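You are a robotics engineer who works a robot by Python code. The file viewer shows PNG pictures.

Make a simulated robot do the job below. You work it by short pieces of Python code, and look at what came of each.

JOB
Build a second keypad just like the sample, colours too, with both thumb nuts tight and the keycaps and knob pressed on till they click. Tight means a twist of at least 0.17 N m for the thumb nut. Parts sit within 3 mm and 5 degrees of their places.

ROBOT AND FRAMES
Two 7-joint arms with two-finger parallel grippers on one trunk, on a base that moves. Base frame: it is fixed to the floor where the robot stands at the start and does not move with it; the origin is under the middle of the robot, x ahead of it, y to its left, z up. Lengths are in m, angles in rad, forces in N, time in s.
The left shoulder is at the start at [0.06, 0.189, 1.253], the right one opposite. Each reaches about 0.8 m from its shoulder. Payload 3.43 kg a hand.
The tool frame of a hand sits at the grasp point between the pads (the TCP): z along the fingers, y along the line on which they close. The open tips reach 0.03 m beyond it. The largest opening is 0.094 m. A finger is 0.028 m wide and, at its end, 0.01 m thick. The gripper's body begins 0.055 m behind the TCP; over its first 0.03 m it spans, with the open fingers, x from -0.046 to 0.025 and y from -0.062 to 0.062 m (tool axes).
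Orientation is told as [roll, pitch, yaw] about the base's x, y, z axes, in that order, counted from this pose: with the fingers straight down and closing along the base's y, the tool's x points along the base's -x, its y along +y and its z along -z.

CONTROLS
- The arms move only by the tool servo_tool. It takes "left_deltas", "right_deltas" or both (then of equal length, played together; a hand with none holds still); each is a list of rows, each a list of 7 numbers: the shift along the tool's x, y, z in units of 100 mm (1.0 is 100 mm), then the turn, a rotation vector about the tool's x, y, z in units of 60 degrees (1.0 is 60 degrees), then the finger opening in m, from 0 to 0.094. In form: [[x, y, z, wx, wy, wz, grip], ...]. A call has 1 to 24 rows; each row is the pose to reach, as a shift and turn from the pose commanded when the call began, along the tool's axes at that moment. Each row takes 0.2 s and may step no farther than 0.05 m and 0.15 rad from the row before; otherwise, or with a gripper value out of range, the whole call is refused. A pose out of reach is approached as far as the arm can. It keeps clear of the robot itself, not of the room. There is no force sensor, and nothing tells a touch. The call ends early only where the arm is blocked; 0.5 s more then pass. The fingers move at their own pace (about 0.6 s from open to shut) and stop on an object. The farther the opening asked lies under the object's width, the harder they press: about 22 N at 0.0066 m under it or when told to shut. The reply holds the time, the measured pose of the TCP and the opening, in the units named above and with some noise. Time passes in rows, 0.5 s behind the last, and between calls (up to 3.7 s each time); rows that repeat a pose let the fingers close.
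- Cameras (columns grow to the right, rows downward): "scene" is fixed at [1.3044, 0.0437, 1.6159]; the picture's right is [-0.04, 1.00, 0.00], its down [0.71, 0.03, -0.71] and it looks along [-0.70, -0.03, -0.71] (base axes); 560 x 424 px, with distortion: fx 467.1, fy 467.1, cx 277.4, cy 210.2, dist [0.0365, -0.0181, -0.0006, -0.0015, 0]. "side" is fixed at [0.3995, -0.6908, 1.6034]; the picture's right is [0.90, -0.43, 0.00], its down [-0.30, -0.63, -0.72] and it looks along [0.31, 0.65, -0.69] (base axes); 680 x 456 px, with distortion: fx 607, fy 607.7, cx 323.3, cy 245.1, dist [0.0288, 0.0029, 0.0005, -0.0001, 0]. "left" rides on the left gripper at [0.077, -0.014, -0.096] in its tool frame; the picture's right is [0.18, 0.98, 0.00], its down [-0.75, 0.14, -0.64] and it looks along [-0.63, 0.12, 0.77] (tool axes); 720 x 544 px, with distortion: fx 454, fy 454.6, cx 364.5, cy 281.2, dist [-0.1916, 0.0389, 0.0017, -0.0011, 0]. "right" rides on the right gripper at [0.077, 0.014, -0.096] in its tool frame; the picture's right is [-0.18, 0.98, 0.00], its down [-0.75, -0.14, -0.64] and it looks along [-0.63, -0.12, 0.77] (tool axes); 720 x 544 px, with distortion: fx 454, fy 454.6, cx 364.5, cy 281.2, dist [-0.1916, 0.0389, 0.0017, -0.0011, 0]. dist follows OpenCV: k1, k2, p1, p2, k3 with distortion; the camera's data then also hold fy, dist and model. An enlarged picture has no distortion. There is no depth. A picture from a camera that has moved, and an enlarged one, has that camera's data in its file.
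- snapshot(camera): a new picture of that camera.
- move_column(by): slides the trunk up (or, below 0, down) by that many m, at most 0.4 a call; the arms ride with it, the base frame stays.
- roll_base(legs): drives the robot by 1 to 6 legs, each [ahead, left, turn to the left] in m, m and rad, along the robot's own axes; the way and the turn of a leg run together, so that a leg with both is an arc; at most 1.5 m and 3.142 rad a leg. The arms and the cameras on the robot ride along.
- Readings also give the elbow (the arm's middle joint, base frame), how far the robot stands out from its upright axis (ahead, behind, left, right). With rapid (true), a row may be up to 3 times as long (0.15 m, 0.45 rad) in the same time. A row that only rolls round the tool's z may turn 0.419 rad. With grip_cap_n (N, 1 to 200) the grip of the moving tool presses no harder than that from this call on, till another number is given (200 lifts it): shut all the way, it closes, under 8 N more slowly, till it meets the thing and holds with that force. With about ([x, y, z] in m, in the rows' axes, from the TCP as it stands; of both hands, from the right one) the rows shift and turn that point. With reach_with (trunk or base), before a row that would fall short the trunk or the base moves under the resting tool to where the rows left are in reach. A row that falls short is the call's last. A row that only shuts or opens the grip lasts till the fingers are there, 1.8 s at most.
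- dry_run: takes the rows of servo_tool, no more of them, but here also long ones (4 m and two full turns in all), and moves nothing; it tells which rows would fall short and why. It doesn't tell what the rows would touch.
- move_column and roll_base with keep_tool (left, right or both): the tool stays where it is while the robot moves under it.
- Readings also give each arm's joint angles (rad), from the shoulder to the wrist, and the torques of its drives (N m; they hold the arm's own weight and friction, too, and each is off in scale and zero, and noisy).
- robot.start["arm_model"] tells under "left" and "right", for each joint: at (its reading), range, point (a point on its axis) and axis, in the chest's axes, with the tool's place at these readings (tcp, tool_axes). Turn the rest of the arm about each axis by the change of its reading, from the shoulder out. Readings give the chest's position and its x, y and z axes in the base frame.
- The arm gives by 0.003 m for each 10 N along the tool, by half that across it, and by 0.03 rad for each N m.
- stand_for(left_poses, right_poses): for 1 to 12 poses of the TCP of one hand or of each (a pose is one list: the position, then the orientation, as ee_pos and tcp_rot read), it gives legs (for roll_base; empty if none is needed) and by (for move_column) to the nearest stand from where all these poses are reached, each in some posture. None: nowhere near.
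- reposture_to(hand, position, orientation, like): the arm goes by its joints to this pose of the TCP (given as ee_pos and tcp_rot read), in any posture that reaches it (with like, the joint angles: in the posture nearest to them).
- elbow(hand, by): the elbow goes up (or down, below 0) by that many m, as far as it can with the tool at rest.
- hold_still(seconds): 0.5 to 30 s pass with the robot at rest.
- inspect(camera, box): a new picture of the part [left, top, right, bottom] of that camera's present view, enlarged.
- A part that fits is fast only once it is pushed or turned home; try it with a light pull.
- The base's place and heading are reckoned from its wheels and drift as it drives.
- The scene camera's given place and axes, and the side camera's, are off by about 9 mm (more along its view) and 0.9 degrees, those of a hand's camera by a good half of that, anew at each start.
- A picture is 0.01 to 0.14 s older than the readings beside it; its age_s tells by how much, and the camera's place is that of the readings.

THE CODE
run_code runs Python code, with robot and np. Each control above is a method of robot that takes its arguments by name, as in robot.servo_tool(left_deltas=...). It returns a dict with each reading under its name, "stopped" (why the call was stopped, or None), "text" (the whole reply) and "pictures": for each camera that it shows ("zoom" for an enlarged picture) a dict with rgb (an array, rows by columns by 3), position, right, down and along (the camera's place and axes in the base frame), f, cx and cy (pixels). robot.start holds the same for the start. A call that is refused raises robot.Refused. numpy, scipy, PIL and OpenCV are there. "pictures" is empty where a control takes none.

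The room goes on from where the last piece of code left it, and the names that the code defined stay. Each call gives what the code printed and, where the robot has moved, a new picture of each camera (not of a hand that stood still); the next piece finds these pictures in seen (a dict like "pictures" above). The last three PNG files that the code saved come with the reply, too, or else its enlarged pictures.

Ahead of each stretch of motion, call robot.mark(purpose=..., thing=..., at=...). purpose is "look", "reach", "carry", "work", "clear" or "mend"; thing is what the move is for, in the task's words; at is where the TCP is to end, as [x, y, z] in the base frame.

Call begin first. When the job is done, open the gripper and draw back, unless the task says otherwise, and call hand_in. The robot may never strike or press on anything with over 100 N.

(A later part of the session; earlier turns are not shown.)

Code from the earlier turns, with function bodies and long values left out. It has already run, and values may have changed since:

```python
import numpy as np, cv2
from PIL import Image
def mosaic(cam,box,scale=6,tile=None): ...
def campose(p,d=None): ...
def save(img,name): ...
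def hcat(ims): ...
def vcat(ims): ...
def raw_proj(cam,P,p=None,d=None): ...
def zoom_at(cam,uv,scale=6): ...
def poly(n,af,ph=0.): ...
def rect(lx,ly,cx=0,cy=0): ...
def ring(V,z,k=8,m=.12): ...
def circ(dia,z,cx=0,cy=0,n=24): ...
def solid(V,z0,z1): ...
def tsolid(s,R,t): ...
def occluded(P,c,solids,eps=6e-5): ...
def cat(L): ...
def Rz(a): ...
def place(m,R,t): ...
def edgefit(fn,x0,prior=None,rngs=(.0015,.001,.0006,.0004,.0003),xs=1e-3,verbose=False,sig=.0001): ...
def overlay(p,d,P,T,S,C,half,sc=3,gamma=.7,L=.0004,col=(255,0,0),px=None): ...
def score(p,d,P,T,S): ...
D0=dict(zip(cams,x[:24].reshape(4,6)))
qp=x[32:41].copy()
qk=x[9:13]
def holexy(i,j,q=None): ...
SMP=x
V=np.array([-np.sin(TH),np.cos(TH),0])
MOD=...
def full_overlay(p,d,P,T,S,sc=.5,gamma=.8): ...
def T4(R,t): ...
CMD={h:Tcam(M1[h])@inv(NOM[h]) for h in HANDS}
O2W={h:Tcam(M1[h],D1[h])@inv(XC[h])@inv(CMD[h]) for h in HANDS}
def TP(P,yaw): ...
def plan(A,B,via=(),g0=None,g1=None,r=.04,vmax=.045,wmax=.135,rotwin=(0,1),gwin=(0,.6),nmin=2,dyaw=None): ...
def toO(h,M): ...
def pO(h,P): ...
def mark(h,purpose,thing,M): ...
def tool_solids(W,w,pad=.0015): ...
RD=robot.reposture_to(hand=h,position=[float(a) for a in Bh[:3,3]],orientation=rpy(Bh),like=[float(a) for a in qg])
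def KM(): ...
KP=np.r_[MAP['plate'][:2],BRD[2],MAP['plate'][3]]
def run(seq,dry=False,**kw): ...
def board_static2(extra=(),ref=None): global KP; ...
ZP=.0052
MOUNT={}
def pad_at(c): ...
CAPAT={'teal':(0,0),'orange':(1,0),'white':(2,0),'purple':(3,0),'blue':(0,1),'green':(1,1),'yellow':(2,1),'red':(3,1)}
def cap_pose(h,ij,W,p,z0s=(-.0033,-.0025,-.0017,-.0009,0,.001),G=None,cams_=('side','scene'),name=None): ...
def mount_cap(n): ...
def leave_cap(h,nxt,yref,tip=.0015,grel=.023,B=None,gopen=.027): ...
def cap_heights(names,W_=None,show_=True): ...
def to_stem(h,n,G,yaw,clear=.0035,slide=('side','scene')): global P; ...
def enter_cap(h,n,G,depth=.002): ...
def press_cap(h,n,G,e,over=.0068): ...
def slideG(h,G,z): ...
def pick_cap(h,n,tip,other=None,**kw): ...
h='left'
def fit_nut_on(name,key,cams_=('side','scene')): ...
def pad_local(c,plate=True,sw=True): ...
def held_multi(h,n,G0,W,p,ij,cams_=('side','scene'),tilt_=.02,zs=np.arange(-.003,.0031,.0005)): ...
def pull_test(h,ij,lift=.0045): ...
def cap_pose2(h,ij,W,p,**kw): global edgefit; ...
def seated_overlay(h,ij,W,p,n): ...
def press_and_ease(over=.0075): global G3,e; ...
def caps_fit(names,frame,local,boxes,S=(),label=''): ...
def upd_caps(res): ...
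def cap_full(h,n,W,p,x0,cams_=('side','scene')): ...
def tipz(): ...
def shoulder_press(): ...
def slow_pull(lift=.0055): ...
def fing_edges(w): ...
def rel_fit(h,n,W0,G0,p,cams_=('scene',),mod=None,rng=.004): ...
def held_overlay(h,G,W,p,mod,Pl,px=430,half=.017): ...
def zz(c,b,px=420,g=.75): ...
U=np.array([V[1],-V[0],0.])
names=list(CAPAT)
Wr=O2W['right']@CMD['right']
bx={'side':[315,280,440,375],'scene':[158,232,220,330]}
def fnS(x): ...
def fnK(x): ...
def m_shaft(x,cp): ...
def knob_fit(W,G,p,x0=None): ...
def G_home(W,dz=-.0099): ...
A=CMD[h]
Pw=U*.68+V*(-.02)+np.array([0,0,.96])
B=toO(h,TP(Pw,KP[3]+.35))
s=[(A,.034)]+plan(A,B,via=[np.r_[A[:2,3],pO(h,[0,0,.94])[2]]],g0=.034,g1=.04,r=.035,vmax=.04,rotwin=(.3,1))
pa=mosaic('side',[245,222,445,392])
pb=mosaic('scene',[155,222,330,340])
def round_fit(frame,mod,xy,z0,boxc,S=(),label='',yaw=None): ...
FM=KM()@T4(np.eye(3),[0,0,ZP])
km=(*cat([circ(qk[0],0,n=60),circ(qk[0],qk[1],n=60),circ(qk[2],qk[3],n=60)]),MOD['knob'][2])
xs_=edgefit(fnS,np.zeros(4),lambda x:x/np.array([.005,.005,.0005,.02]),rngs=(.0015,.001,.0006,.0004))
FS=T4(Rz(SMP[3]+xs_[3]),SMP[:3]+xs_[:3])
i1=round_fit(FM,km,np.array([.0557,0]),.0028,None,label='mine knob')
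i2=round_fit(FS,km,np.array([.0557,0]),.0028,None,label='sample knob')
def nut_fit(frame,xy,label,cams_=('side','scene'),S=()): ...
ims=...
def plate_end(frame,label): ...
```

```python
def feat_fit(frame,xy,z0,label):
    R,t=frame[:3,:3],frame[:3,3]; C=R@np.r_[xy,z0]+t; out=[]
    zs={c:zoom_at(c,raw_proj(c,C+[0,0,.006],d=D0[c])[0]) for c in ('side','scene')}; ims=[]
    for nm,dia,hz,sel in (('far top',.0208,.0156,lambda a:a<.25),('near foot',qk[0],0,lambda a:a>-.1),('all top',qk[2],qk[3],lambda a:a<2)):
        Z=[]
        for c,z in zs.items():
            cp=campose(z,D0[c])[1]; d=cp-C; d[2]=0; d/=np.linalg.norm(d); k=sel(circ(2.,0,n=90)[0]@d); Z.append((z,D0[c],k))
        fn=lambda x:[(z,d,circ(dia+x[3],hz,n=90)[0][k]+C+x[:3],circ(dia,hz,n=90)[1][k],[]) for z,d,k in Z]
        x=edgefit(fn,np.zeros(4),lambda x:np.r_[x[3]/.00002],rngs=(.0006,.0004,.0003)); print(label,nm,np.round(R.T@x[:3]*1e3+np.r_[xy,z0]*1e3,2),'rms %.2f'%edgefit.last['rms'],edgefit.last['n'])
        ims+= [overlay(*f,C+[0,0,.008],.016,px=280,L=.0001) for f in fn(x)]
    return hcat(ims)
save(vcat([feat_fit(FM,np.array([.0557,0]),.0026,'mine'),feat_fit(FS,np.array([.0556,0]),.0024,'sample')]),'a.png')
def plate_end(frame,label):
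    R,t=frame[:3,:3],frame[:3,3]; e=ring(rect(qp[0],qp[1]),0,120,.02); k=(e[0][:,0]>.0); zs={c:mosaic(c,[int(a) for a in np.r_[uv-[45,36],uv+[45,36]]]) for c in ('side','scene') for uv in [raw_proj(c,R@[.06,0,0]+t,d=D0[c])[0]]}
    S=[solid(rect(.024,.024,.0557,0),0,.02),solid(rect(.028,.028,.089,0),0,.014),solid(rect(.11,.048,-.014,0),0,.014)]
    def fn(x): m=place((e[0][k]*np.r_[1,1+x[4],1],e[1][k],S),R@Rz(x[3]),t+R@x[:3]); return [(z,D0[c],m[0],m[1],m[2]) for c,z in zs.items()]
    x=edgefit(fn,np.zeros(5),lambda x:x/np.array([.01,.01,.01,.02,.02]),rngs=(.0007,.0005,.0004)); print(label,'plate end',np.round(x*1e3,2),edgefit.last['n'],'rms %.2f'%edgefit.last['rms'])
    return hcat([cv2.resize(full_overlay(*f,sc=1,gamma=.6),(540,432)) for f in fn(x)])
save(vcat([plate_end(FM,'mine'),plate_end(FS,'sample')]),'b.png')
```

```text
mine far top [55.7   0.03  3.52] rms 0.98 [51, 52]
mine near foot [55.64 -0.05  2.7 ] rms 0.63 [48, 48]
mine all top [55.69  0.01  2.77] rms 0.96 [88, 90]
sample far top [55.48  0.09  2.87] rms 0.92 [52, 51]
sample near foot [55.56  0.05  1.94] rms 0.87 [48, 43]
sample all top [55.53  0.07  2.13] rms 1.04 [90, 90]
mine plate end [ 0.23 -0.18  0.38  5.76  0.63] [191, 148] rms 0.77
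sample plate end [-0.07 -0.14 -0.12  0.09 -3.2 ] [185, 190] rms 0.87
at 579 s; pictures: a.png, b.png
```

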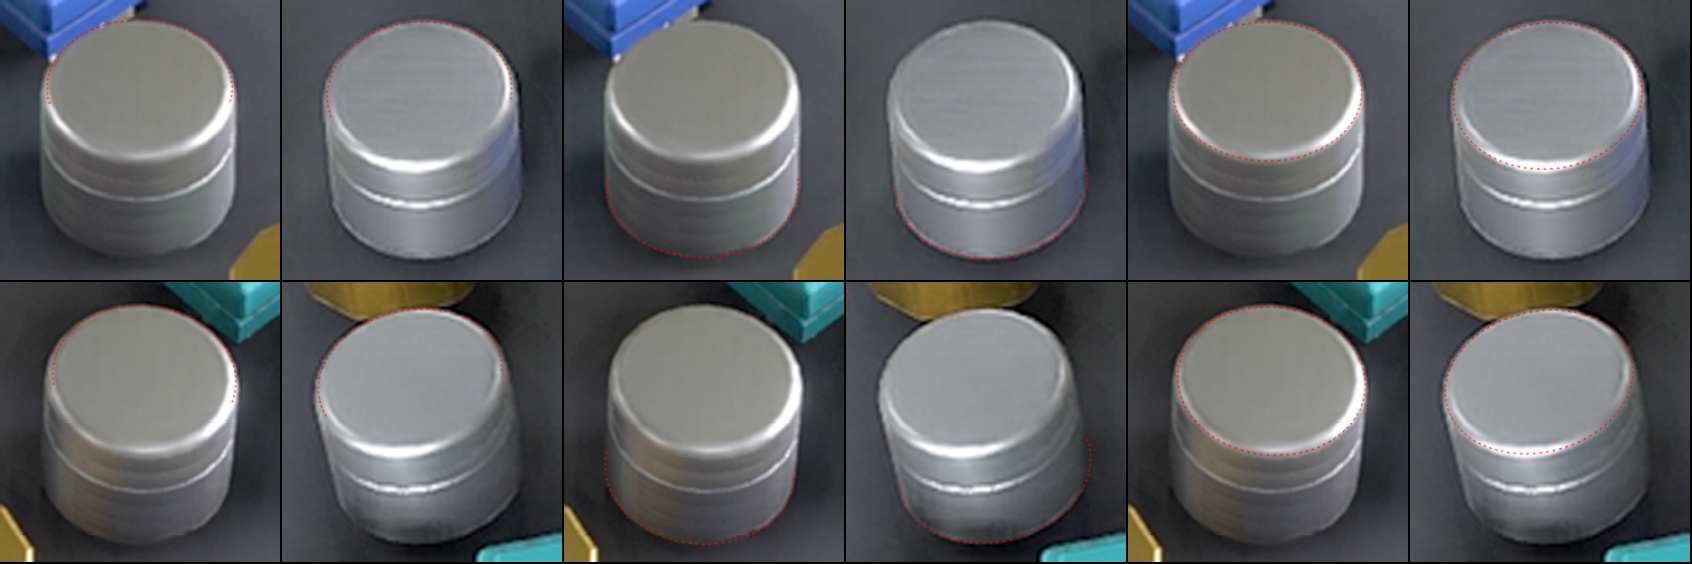

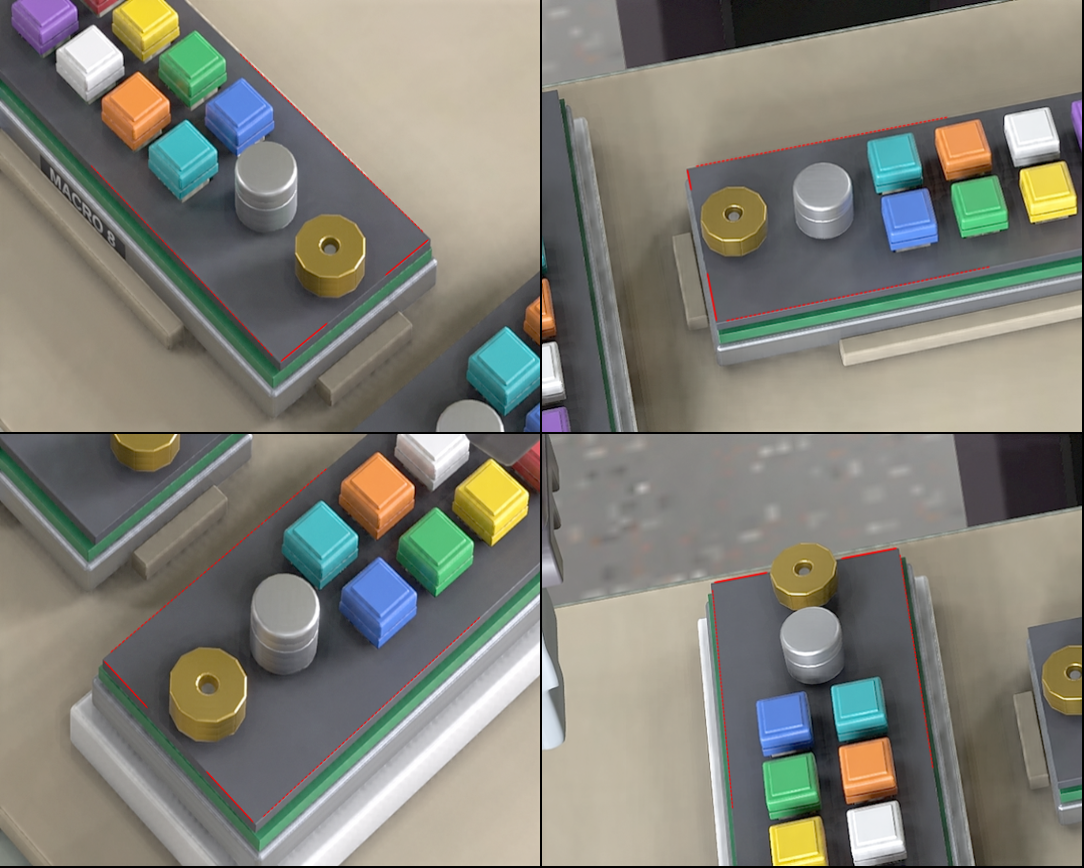

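```python
print({k:(round(float(MOUNT[k][1]%(np.pi/6)),3),np.round(MOUNT[k][2]*1e3,2)) for k in ('nutA','nutB')})
print(RD['left_width'],RD['right_width'],np.round((O2W['left']@CMD['left'])[:3,3],3),np.round(Wr[:3,3],3))
save(hcat(ims) if False else hcat([nut_fit(FM,np.array([.0894,0]),'mine R'),nut_fit(FM,np.array([-.0874,0]),'mine L')]),'a.png')
```

```text
{'nutA': (0.04, array([-87.43,   0.03,   5.2 ])), 'nutB': (0.292, array([89.47, -0.19,  5.2 ]))}
0.0404 0.04 [0.658 0.173 0.96 ] [ 0.786 -0.279  0.95 ]
mine R xy [89.51 -0.23] foot -0.07 yaw 0.283 [67, 66] rms 1.18
mine L xy [-87.44  -0.04] foot -0.00 yaw 0.039 [66, 66] rms 1.13
at 579 s; pictures: a.png
```

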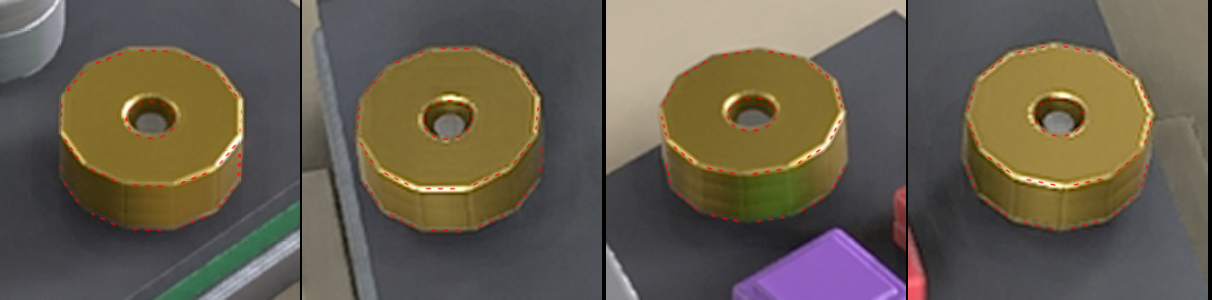

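Request:
hand_in()

```text
Handed in.
```

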